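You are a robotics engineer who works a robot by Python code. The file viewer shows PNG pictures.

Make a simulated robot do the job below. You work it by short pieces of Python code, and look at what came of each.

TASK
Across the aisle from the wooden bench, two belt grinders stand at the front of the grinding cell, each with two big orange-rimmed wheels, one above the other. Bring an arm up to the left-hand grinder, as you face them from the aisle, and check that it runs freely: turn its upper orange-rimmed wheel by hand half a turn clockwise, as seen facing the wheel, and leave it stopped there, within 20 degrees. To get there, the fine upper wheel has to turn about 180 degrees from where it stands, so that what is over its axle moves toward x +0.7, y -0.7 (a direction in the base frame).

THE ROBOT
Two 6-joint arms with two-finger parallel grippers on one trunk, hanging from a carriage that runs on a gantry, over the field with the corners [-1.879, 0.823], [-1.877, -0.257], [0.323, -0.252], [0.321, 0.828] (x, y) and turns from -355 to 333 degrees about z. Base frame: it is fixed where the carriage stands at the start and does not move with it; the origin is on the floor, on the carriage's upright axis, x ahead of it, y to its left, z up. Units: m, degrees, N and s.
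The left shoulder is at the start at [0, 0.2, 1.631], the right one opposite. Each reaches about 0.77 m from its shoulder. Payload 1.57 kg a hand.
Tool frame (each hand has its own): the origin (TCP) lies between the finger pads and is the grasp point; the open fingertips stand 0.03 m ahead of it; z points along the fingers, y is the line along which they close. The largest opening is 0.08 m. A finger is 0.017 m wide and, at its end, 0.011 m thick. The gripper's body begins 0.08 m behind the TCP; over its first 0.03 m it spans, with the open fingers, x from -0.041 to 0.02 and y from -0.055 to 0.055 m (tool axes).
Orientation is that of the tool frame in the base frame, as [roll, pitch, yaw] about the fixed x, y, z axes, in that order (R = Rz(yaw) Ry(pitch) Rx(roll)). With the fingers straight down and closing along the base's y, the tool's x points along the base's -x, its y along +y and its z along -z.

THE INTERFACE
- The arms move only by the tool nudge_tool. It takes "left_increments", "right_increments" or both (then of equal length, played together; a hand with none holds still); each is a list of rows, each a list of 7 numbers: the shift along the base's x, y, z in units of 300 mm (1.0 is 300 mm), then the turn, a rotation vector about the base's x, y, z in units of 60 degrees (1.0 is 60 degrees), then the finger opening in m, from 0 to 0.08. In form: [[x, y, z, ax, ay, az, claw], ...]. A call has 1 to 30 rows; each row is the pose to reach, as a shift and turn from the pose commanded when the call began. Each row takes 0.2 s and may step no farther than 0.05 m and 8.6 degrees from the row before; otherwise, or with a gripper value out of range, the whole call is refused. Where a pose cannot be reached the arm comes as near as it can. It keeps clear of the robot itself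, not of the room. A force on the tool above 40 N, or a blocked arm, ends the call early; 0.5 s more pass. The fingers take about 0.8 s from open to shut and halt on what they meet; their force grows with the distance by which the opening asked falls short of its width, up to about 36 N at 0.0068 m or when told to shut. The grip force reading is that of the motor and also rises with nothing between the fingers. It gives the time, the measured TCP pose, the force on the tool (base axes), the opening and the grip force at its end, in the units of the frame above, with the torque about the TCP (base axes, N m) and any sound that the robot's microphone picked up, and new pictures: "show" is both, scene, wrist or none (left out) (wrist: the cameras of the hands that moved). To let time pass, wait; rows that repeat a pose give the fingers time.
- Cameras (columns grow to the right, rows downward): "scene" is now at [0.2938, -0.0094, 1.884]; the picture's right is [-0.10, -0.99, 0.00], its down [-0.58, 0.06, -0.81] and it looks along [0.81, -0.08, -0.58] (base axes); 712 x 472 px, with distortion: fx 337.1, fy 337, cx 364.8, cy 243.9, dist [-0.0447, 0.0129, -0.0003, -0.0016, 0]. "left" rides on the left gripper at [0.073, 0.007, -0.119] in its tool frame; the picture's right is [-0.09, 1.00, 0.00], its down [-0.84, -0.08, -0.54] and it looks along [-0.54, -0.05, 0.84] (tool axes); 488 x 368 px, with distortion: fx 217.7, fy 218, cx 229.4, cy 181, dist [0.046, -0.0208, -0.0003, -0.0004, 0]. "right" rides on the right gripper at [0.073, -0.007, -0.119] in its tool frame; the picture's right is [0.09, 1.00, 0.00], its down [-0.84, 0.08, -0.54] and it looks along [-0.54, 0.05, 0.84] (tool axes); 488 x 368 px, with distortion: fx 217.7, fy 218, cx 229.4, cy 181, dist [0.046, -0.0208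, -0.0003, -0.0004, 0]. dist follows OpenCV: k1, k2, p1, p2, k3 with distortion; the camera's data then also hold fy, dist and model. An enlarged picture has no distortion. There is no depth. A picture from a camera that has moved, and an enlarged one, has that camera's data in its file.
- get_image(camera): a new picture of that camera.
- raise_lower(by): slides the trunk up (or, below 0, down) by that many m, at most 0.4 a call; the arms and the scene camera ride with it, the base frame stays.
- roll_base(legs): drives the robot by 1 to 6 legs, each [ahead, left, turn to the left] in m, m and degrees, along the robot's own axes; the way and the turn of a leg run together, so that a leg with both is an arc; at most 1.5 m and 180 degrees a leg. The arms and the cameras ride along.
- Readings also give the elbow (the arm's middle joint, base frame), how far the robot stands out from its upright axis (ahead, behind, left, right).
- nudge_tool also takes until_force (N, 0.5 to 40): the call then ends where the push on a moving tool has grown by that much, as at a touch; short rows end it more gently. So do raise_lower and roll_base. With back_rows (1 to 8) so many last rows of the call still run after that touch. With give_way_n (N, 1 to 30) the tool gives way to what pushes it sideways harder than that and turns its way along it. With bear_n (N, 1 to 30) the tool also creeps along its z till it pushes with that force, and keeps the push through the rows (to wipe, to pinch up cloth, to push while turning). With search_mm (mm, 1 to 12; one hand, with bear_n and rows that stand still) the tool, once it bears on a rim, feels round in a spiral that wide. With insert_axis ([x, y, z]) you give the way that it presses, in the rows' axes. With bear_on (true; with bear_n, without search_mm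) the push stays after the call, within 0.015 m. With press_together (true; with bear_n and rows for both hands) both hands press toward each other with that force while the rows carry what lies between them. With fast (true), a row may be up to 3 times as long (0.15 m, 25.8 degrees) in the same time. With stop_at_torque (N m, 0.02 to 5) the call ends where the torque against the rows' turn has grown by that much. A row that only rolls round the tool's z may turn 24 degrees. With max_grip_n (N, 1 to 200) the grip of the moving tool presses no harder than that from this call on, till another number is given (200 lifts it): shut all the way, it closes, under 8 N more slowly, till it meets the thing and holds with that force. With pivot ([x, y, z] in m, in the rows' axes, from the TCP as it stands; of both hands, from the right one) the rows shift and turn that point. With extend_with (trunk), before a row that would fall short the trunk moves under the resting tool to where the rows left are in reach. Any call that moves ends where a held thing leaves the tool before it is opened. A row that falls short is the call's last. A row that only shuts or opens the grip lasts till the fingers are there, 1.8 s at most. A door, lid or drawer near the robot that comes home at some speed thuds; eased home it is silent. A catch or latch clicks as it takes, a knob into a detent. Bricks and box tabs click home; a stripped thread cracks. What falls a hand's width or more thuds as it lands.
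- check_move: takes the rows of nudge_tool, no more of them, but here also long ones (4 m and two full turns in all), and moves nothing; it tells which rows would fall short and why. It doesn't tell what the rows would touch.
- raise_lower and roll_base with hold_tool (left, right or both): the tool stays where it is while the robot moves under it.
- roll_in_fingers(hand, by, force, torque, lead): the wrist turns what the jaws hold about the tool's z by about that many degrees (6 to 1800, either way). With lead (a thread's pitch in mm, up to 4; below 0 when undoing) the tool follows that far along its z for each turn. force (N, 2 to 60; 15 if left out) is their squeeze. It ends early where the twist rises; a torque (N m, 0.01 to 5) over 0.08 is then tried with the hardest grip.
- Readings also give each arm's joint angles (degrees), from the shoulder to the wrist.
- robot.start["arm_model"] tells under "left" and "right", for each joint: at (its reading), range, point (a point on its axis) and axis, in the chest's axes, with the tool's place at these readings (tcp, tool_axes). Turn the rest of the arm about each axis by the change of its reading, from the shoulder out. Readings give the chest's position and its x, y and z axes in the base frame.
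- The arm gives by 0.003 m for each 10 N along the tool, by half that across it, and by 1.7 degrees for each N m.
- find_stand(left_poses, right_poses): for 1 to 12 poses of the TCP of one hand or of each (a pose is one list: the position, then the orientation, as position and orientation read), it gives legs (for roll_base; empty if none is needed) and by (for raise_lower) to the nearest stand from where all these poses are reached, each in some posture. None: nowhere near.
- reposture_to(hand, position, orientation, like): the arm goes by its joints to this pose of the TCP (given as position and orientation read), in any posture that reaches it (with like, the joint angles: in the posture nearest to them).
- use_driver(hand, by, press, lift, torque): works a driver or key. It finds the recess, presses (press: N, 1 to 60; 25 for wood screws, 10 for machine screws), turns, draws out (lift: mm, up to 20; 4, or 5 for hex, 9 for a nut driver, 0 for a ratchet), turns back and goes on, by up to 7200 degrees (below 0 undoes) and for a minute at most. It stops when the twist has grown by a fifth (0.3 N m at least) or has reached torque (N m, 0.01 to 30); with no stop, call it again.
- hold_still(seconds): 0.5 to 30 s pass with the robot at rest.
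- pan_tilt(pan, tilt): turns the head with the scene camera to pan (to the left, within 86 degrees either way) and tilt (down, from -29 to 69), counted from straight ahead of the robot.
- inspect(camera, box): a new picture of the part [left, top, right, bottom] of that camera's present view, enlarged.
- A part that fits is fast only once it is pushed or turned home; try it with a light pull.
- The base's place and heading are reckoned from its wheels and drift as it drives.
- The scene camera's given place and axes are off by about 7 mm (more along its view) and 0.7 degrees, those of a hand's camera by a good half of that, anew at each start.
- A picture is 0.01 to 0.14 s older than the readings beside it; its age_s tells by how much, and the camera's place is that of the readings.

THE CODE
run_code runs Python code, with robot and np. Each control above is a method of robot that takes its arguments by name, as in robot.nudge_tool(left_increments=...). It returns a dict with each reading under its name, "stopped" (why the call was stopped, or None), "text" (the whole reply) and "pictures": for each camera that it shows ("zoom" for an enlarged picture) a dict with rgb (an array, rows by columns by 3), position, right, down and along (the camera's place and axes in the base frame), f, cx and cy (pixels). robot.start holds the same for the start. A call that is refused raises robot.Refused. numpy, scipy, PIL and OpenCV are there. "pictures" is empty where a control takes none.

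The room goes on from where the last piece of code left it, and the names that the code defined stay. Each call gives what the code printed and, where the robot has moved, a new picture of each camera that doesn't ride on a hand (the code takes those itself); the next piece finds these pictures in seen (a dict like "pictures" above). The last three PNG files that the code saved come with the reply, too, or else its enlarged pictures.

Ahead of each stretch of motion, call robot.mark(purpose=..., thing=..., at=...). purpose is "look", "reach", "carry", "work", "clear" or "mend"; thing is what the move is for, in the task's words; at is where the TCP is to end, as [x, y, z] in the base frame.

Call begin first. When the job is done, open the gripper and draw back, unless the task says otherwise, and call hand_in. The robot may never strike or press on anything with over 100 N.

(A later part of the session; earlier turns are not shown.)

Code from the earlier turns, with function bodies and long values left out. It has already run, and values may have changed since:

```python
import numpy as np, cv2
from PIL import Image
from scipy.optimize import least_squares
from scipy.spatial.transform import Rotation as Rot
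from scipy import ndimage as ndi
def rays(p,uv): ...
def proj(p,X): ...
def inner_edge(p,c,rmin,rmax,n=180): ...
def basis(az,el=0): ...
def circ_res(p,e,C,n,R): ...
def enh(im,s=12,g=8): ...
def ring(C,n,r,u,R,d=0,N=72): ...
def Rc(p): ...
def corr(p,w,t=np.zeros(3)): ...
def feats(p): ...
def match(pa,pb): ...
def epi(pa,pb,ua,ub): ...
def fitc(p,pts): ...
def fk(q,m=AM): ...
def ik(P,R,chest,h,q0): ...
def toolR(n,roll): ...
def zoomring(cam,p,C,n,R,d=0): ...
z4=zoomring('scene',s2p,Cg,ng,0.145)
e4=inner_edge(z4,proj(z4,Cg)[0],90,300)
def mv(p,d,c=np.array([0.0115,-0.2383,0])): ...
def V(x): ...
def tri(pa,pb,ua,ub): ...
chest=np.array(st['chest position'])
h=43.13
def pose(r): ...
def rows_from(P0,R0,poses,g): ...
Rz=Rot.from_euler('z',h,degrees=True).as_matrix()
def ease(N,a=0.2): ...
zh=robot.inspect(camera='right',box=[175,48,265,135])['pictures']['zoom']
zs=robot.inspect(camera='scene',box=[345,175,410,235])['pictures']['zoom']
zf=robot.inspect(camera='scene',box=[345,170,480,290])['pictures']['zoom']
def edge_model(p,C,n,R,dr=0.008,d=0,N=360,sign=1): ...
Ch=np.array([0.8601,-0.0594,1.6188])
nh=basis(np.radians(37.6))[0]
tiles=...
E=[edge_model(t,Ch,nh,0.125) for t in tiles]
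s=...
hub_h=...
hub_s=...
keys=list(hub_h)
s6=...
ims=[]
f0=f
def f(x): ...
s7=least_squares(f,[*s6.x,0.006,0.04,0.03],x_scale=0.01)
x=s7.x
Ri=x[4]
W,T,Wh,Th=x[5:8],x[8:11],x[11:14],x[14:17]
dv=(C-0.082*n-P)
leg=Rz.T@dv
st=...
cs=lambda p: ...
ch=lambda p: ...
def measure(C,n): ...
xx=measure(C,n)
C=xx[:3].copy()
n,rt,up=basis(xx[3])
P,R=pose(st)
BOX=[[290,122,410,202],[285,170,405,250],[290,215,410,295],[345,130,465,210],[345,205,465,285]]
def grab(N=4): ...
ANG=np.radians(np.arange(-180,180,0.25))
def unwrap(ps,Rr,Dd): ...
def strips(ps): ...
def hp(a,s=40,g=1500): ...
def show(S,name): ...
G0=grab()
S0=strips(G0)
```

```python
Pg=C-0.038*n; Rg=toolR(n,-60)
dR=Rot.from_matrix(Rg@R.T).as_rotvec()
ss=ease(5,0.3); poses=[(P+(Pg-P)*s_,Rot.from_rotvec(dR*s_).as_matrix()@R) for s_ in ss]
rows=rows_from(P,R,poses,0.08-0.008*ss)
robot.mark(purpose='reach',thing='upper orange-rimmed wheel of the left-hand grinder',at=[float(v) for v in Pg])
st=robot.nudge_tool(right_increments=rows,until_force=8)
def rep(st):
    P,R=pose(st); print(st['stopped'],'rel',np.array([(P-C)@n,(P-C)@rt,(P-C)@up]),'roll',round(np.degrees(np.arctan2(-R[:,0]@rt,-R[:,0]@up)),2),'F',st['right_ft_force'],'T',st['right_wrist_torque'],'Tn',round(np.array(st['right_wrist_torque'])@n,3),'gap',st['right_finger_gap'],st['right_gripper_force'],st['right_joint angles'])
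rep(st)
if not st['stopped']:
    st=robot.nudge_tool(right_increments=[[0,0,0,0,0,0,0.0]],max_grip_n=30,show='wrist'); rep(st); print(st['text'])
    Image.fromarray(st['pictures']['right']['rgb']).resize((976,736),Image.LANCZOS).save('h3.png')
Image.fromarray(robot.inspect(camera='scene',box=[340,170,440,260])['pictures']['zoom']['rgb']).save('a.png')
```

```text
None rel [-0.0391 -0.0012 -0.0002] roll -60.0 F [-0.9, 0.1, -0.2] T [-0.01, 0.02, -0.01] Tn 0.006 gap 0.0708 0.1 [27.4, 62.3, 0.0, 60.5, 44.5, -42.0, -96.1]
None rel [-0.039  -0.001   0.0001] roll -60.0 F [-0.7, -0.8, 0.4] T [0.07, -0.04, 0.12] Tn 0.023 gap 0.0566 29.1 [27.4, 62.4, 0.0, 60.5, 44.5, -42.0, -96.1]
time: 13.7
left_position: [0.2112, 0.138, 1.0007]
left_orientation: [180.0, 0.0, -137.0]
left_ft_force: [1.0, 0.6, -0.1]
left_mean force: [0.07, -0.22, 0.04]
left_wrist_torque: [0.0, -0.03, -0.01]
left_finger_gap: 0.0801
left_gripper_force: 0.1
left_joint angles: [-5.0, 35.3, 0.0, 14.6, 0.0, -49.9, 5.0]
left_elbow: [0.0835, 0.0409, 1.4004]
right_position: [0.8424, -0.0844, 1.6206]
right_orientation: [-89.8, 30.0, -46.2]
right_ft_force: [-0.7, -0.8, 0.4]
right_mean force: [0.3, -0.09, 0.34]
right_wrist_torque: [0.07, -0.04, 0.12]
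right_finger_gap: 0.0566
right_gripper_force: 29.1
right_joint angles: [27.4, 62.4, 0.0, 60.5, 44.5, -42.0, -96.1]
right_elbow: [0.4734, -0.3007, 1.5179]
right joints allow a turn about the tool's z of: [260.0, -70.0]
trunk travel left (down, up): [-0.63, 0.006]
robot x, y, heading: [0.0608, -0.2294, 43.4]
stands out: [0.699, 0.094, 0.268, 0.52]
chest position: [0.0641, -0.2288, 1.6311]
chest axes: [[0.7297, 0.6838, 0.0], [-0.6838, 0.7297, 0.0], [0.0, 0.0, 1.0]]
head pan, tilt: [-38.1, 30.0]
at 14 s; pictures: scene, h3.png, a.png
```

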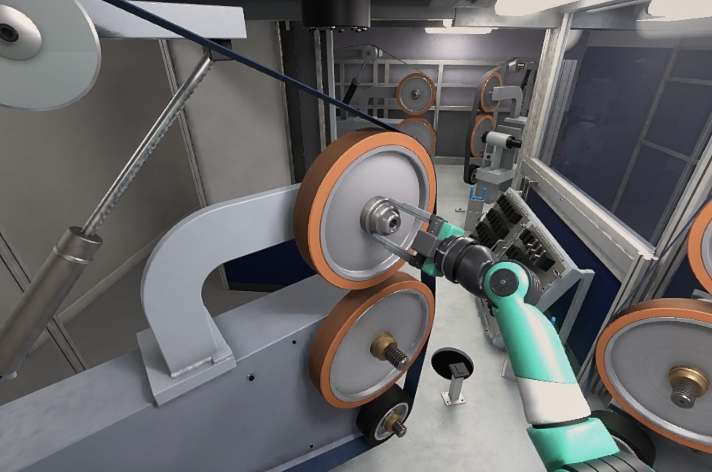

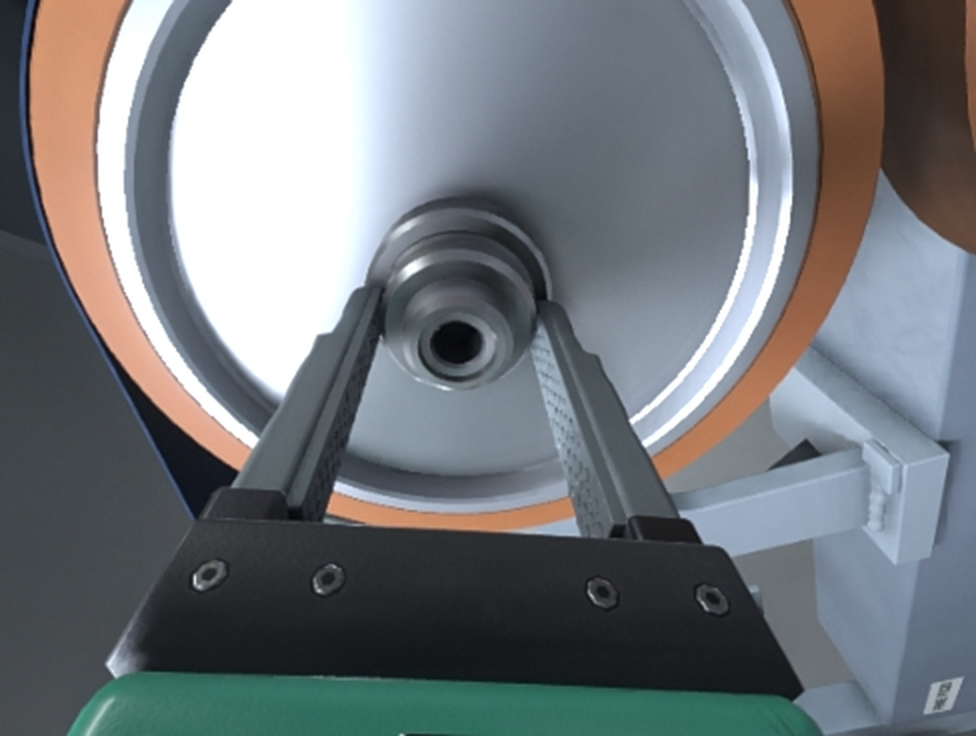

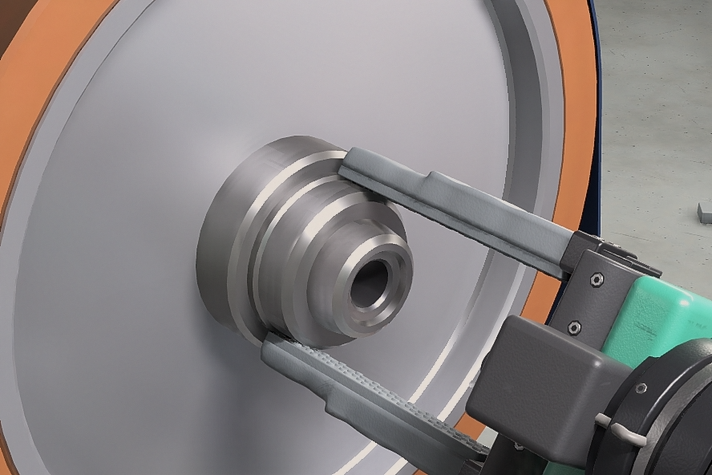

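```python
def band(S,k,rows_,a0,a1):
    l=np.log(S[k][rows_[0]:rows_[1]]+5); l=l[...,0] if k=='face' else l[...,0]-0.7*l[...,2]
    m=((np.degrees(ANG)>a0)&(np.degrees(ANG)<a1))
    v=l[:,m]; v=ndi.gaussian_filter(v,(1.5,1.5))-ndi.gaussian_filter(v,(8,8)); v-=np.median(v,axis=1,keepdims=True)
    sg=1.48*np.median(np.abs(v)); v=np.clip(v/sg,-2.5,2.5)
    o=np.zeros_like(l); o[:,m]=v; return o,m.astype(float)
def turn(Sa,Sb):
    for k,rw,a0,a1 in (('tread',(20,95),-100,-15),('face',(15,43),-160,75)):
        A,ma=band(Sa,k,rw,a0,a1); B,mb=band(Sb,k,rw,a0,a1)
        xc=lambda a,b:np.fft.irfft(np.conj(np.fft.rfft(a))*np.fft.rfft(b),len(ANG))
        c=xc(A,B).sum(0)/np.sqrt(np.maximum(xc((A**2).sum(0),mb)*xc(ma,(B**2).sum(0)),1)); c[xc(ma,mb)<60]=0
        pk=[i for i in np.argsort(-c) if c[i]>=np.max(np.take(c,range(i-8,i+9),mode='wrap'))][:3]
        print(k,[(i*0.25,round(float(c[i]),2)) for i in map(int,pk)])
S1=strips(grab()); turn(S0,S1)
robot.mark(purpose='work',thing='upper orange-rimmed wheel of the left-hand grinder',at=[float(v) for v in Pg])
rows=[[0,0,0,*map(float,n*40*s_/60),0.0] for s_ in ease(10,0.35)]
st=robot.nudge_tool(right_increments=rows,stop_at_torque=0.6); rep(st); print(st['text'][:200])
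S2=strips(grab()); turn(S0,S2); show(S2,'u2.png')
```

```text
tread [(0.0, 0.94), (4.5, 0.22), (345.5, 0.19)]
face [(0.0, 0.87), (349.0, 0.52), (352.5, 0.51)]
None rel [-0.0381 -0.0001  0.0003] roll -20.6 F [3.8, -2.4, 0.8] T [-0.22, -0.12, 0.03] Tn -0.242 gap 0.056 27.9 [27.3, 62.4, 0.0, 60.7, 43.6, -42.2, -55.8]
time: 17.5
left_position: [0.2106, 0.1392, 1.0012]
left_orientation: [180.0, 0.0, -137.0]
left_ft_force: [0.2, -0.1, 0.3]
left_wrist_torque: [-0.03, -0.01, 0.02]
left_finger_gap: 0.0801
left_gripper_f
tread [(37.25, 0.62), (290.5, 0.18), (4.75, 0.14)]
face [(38.0, 0.8), (27.0, 0.52), (21.25, 0.45)]
at 18 s; pictures: scene, u2.png
```

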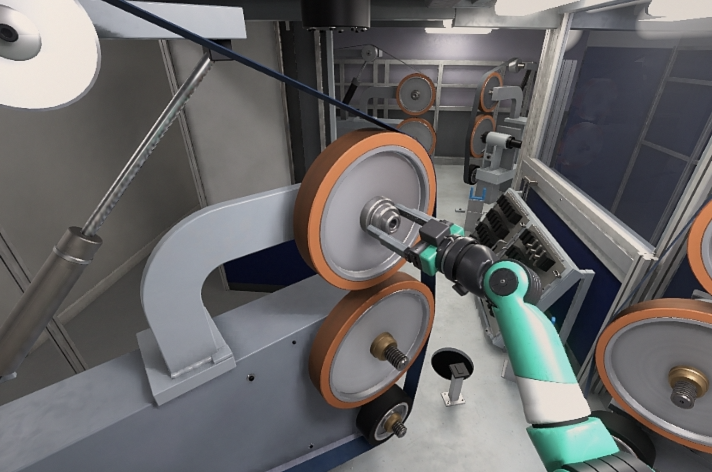

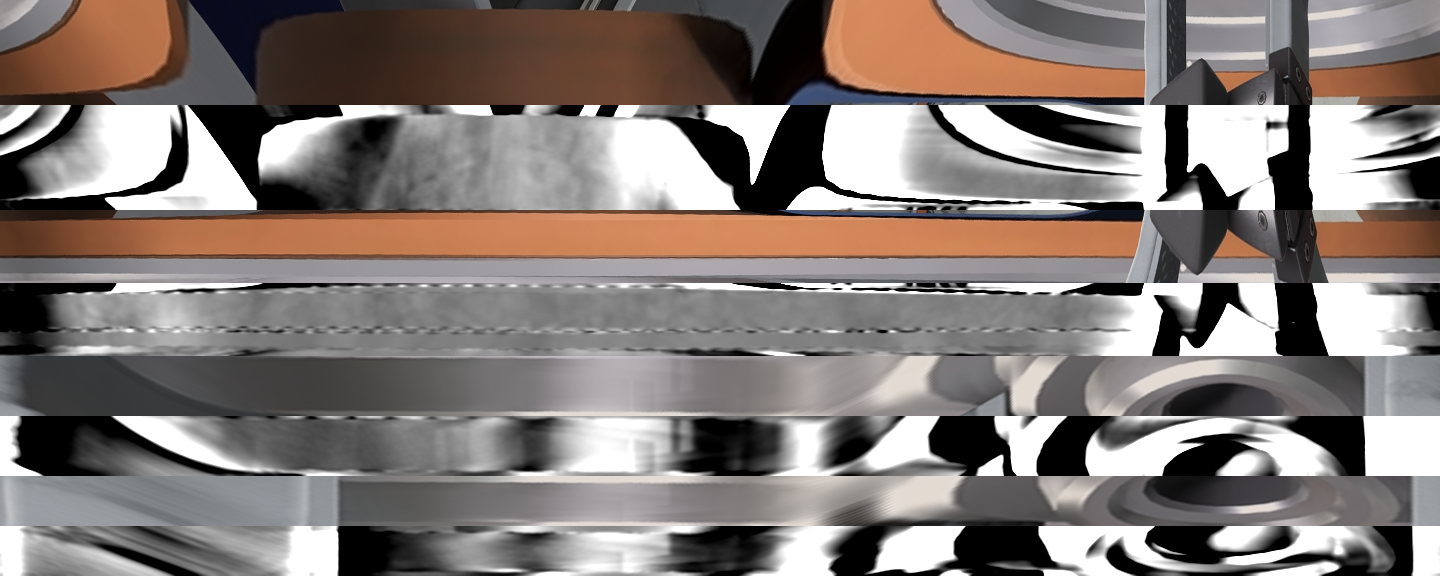

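```python
rows=[[0,0,0,*map(float,n*143*s_/60),0.0] for s_ in ease(24,0.2)]
ck=robot.check_move(right_increments=rows)['text']; print(ck)
if 'fall short' not in ck:
    robot.mark(purpose='work',thing='upper orange-rimmed wheel of the left-hand grinder',at=[float(v) for v in Pg])
    st=robot.nudge_tool(right_increments=rows,stop_at_torque=0.6,show='wrist'); rep(st); print(st['text'])
    S3=strips(grab()); print('from start'); turn(S0,S3); print('from 38'); turn(S2,S3); show(S3,'u3.png')
    Image.fromarray(st['pictures']['right']['rgb']).resize((976,736),Image.LANCZOS).save('h4.png')
```

```text
every row is in reach
None rel [-0.0369  0.0027 -0.0016] roll 122.8 F [1.1, -4.5, 0.4] T [-0.21, -0.22, 0.03] Tn -0.304 gap 0.0557 26.6 [27.4, 62.4, 0.0, 60.6, 43.4, -42.2, 87.6]
time: 22.7
left_position: [0.2102, 0.139, 1.0011]
left_orientation: [180.0, 0.0, -137.0]
left_ft_force: [-0.6, 0.0, -0.4]
left_wrist_torque: [0.03, -0.01, 0.01]
left_finger_gap: 0.0801
left_gripper_force: 0.1
left_joint angles: [-5.1, 35.3, 0.0, 14.6, 0.0, -49.8, 5.0]
left_elbow: [0.0835, 0.0409, 1.4004]
right_position: [0.8464, -0.0856, 1.6189]
right_orientation: [90.5, -32.8, 133.0]
right_ft_force: [1.1, -4.5, 0.4]
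right_wrist_torque: [-0.21, -0.22, 0.03]
right_finger_gap: 0.0557
right_gripper_force: 26.6
right_joint angles: [27.4, 62.4, 0.0, 60.6, 43.4, -42.2, 87.6]
right_elbow: [0.4722, -0.2988, 1.5205]
right joints allow a turn about the tool's z of: [80.0, -260.0]
trunk travel left (down, up): [-0.63, 0.006]
robot x, y, heading: [0.0608, -0.2294, 43.4]
stands out: [0.698, 0.094, 0.268, 0.48]
chest position: [0.0648, -0.2292, 1.6312]
chest axes: [[0.7297, 0.6837, -0.0001], [-0.6837, 0.7297, -0.0003], [-0.0001, 0.0003, 1.0]]
head pan, tilt: [-38.1, 30.0]
from start
tread [(293.0, 0.27), (297.75, 0.19), (307.25, 0.18)]
face [(178.75, 0.63), (161.75, 0.47), (167.5, 0.46)]
from 38
tread [(18.25, 0.16), (311.5, 0.13), (38.5, 0.12)]
face [(140.75, 0.6), (146.25, 0.34), (151.0, 0.33)]
at 23 s; pictures: scene, u3.png, h4.png
```

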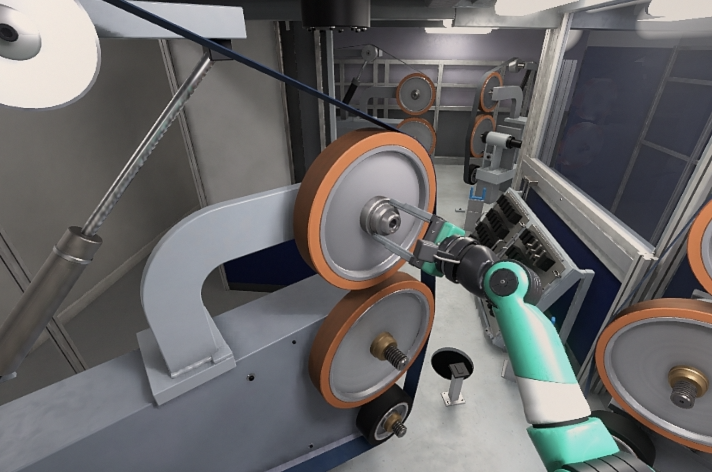

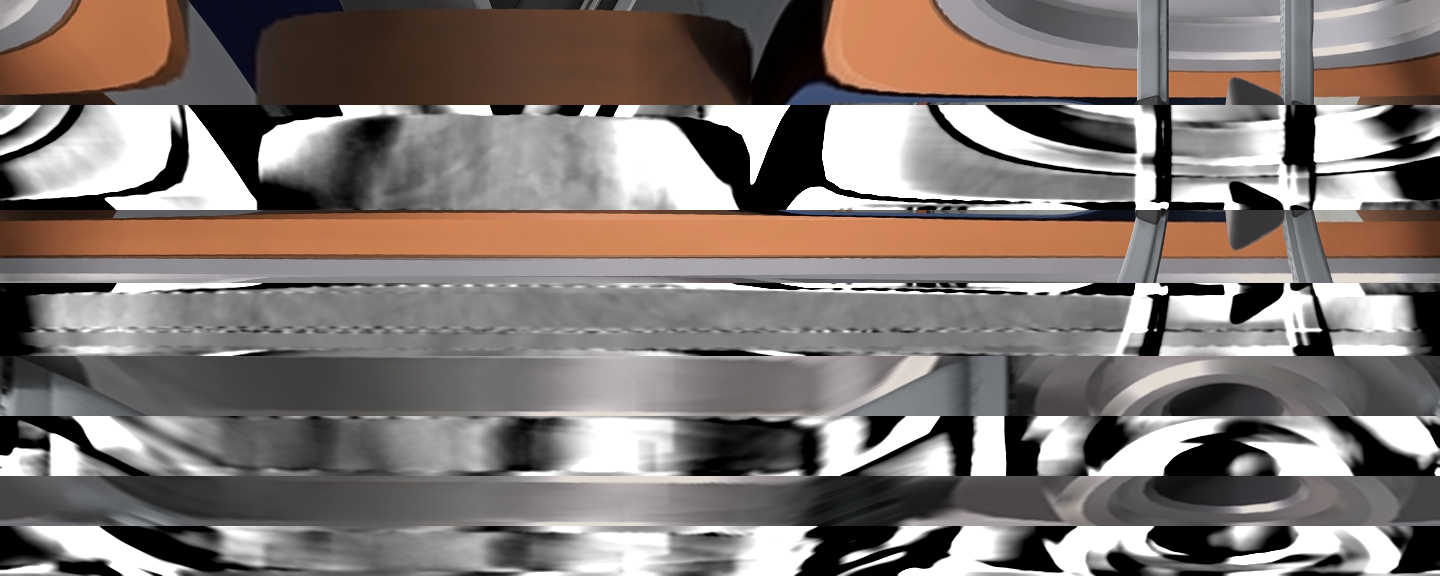

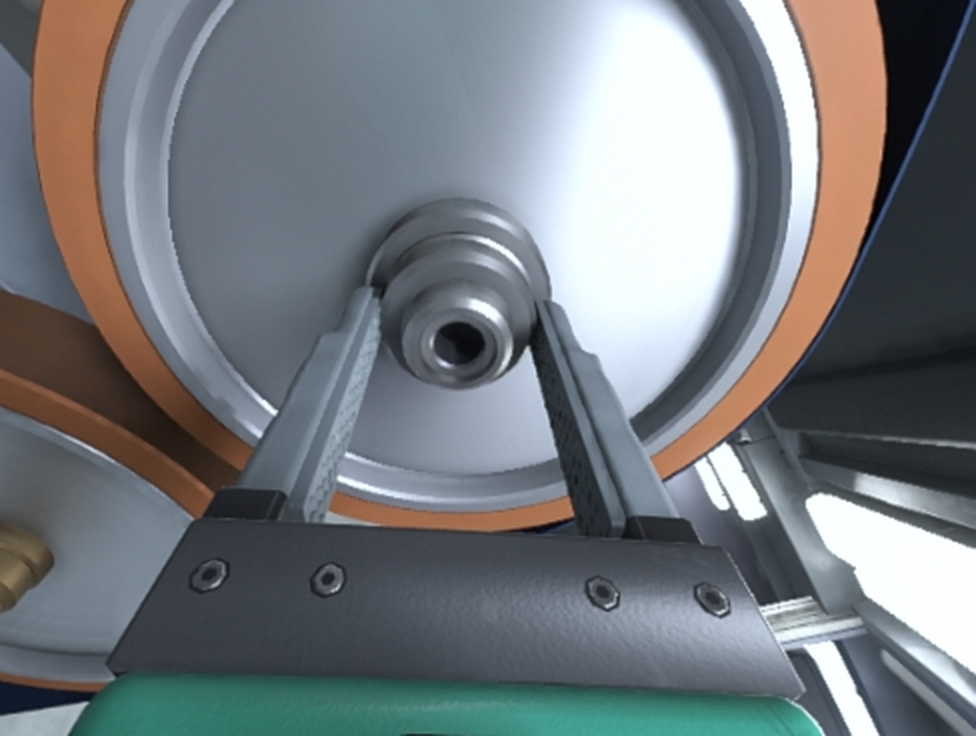

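```python
P,R=pose(st); ss=ease(8,0.3); poses=[]
for s_ in ss:
    b=0.125*s_; k=max(0,(b-0.04)/0.085)
    poses.append((P-b*n,Rot.from_rotvec(np.radians(12*k)*rt-np.radians(7*k)*up).as_matrix()@R))
print([ik(p,r_,np.array(st['chest position']),h,st['right_joint angles'])[0][5].round(1) for p,r_ in poses])
rows=[[0,0,0,0,0,0,0.08]]+rows_from(P,R,poses,0.08)
ck=robot.check_move(right_increments=rows)['text']; print(ck)
if 'fall short' not in ck:
    robot.mark(purpose='clear',thing='upper orange-rimmed wheel of the left-hand grinder',at=[float(v) for v in poses[-1][0]])
    st=robot.nudge_tool(right_increments=rows); rep(st); print(st['text'])
    S4=strips(grab()); print('from start'); turn(S0,S4); print('since release'); turn(S3,S4)
```

```text
[np.float64(-43.3), np.float64(-46.2), np.float64(-50.5), np.float64(-49.8), np.float64(-48.4), np.float64(-46.6), np.float64(-45.3), np.float64(-44.8)]
every row is in reach
None rel [-0.1637  0.0005  0.0003] roll 123.0 F [-0.3, -1.1, 0.9] T [0.01, 0.02, 0.01] Tn 0.021 gap 0.0797 0.1 [31.9, 37.3, 0.0, 104.2, 36.3, -44.7, 101.7]
time: 25.7
left_position: [0.2103, 0.1389, 1.0003]
left_orientation: [180.0, 0.0, -137.0]
left_ft_force: [0.0, -0.4, -0.1]
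left_wrist_torque: [-0.01, 0.0, 0.0]
left_finger_gap: 0.0801
left_gripper_force: 0.2
left_joint angles: [-5.1, 35.3, 0.0, 14.5, 0.0, -49.8, 5.1]
left_elbow: [0.0835, 0.0409, 1.4004]
right_position: [0.7528, -0.1712, 1.6208]
right_orientation: [75.9, -33.0, 134.2]
right_ft_force: [-0.3, -1.1, 0.9]
right_wrist_torque: [0.01, 0.02, 0.01]
right_finger_gap: 0.0797
right_gripper_force: 0.1
right_joint angles: [31.9, 37.3, 0.0, 104.2, 36.3, -44.7, 101.7]
right_elbow: [0.4069, -0.3345, 1.4084]
right joints allow a turn about the tool's z of: [70.0, -270.0]
trunk travel left (down, up): [-0.63, 0.006]
robot x, y, heading: [0.0608, -0.2294, 43.4]
stands out: [0.585, 0.094, 0.268, 0.465]
chest position: [0.0647, -0.229, 1.6312]
chest axes: [[0.7297, 0.6838, 0.0], [-0.6838, 0.7297, 0.0], [0.0, 0.0, 1.0]]
head pan, tilt: [-38.1, 30.0]
from start
tread [(292.75, 0.26), (306.75, 0.19), (54.5, 0.18)]
face [(178.75, 0.68), (161.75, 0.49), (167.5, 0.48)]
since release
tread [(0.0, 0.96), (349.0, 0.17), (11.25, 0.15)]
face [(0.0, 0.93), (353.5, 0.52), (6.5, 0.51)]
at 26 s; pictures: scene, 152_zoom.png, 153_zoom.png, 154_zoom.png
```

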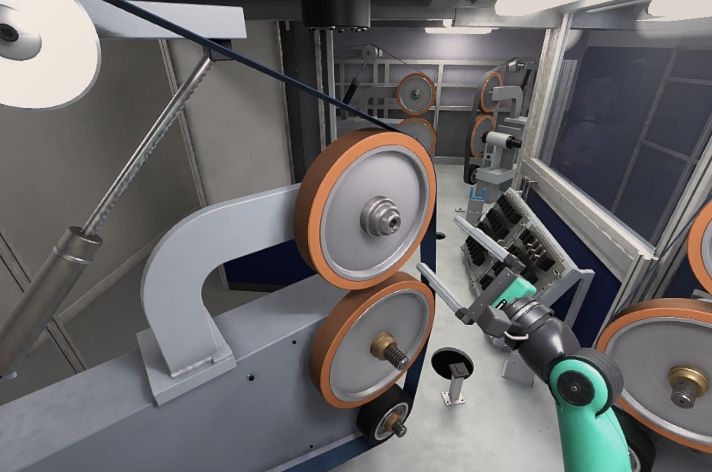

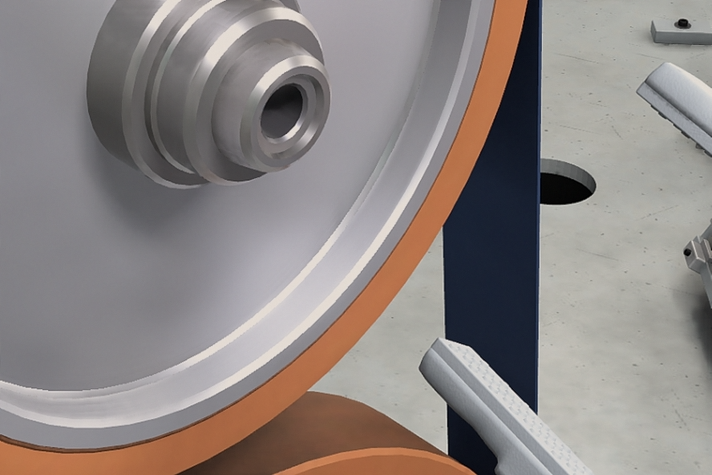

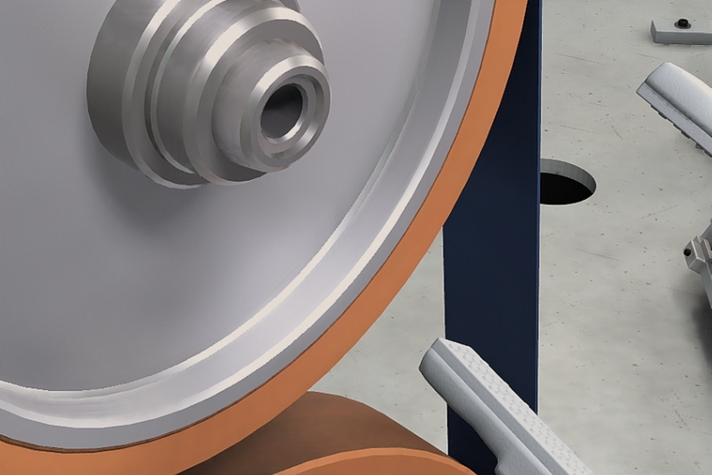

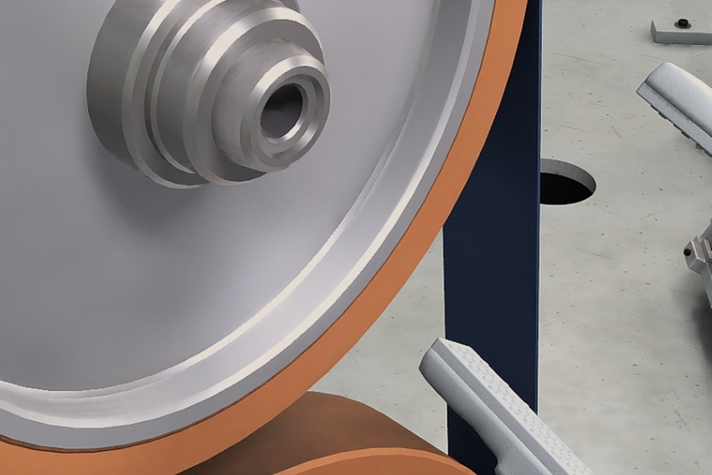

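Request:
hand_in()

```text
Handed in.
```

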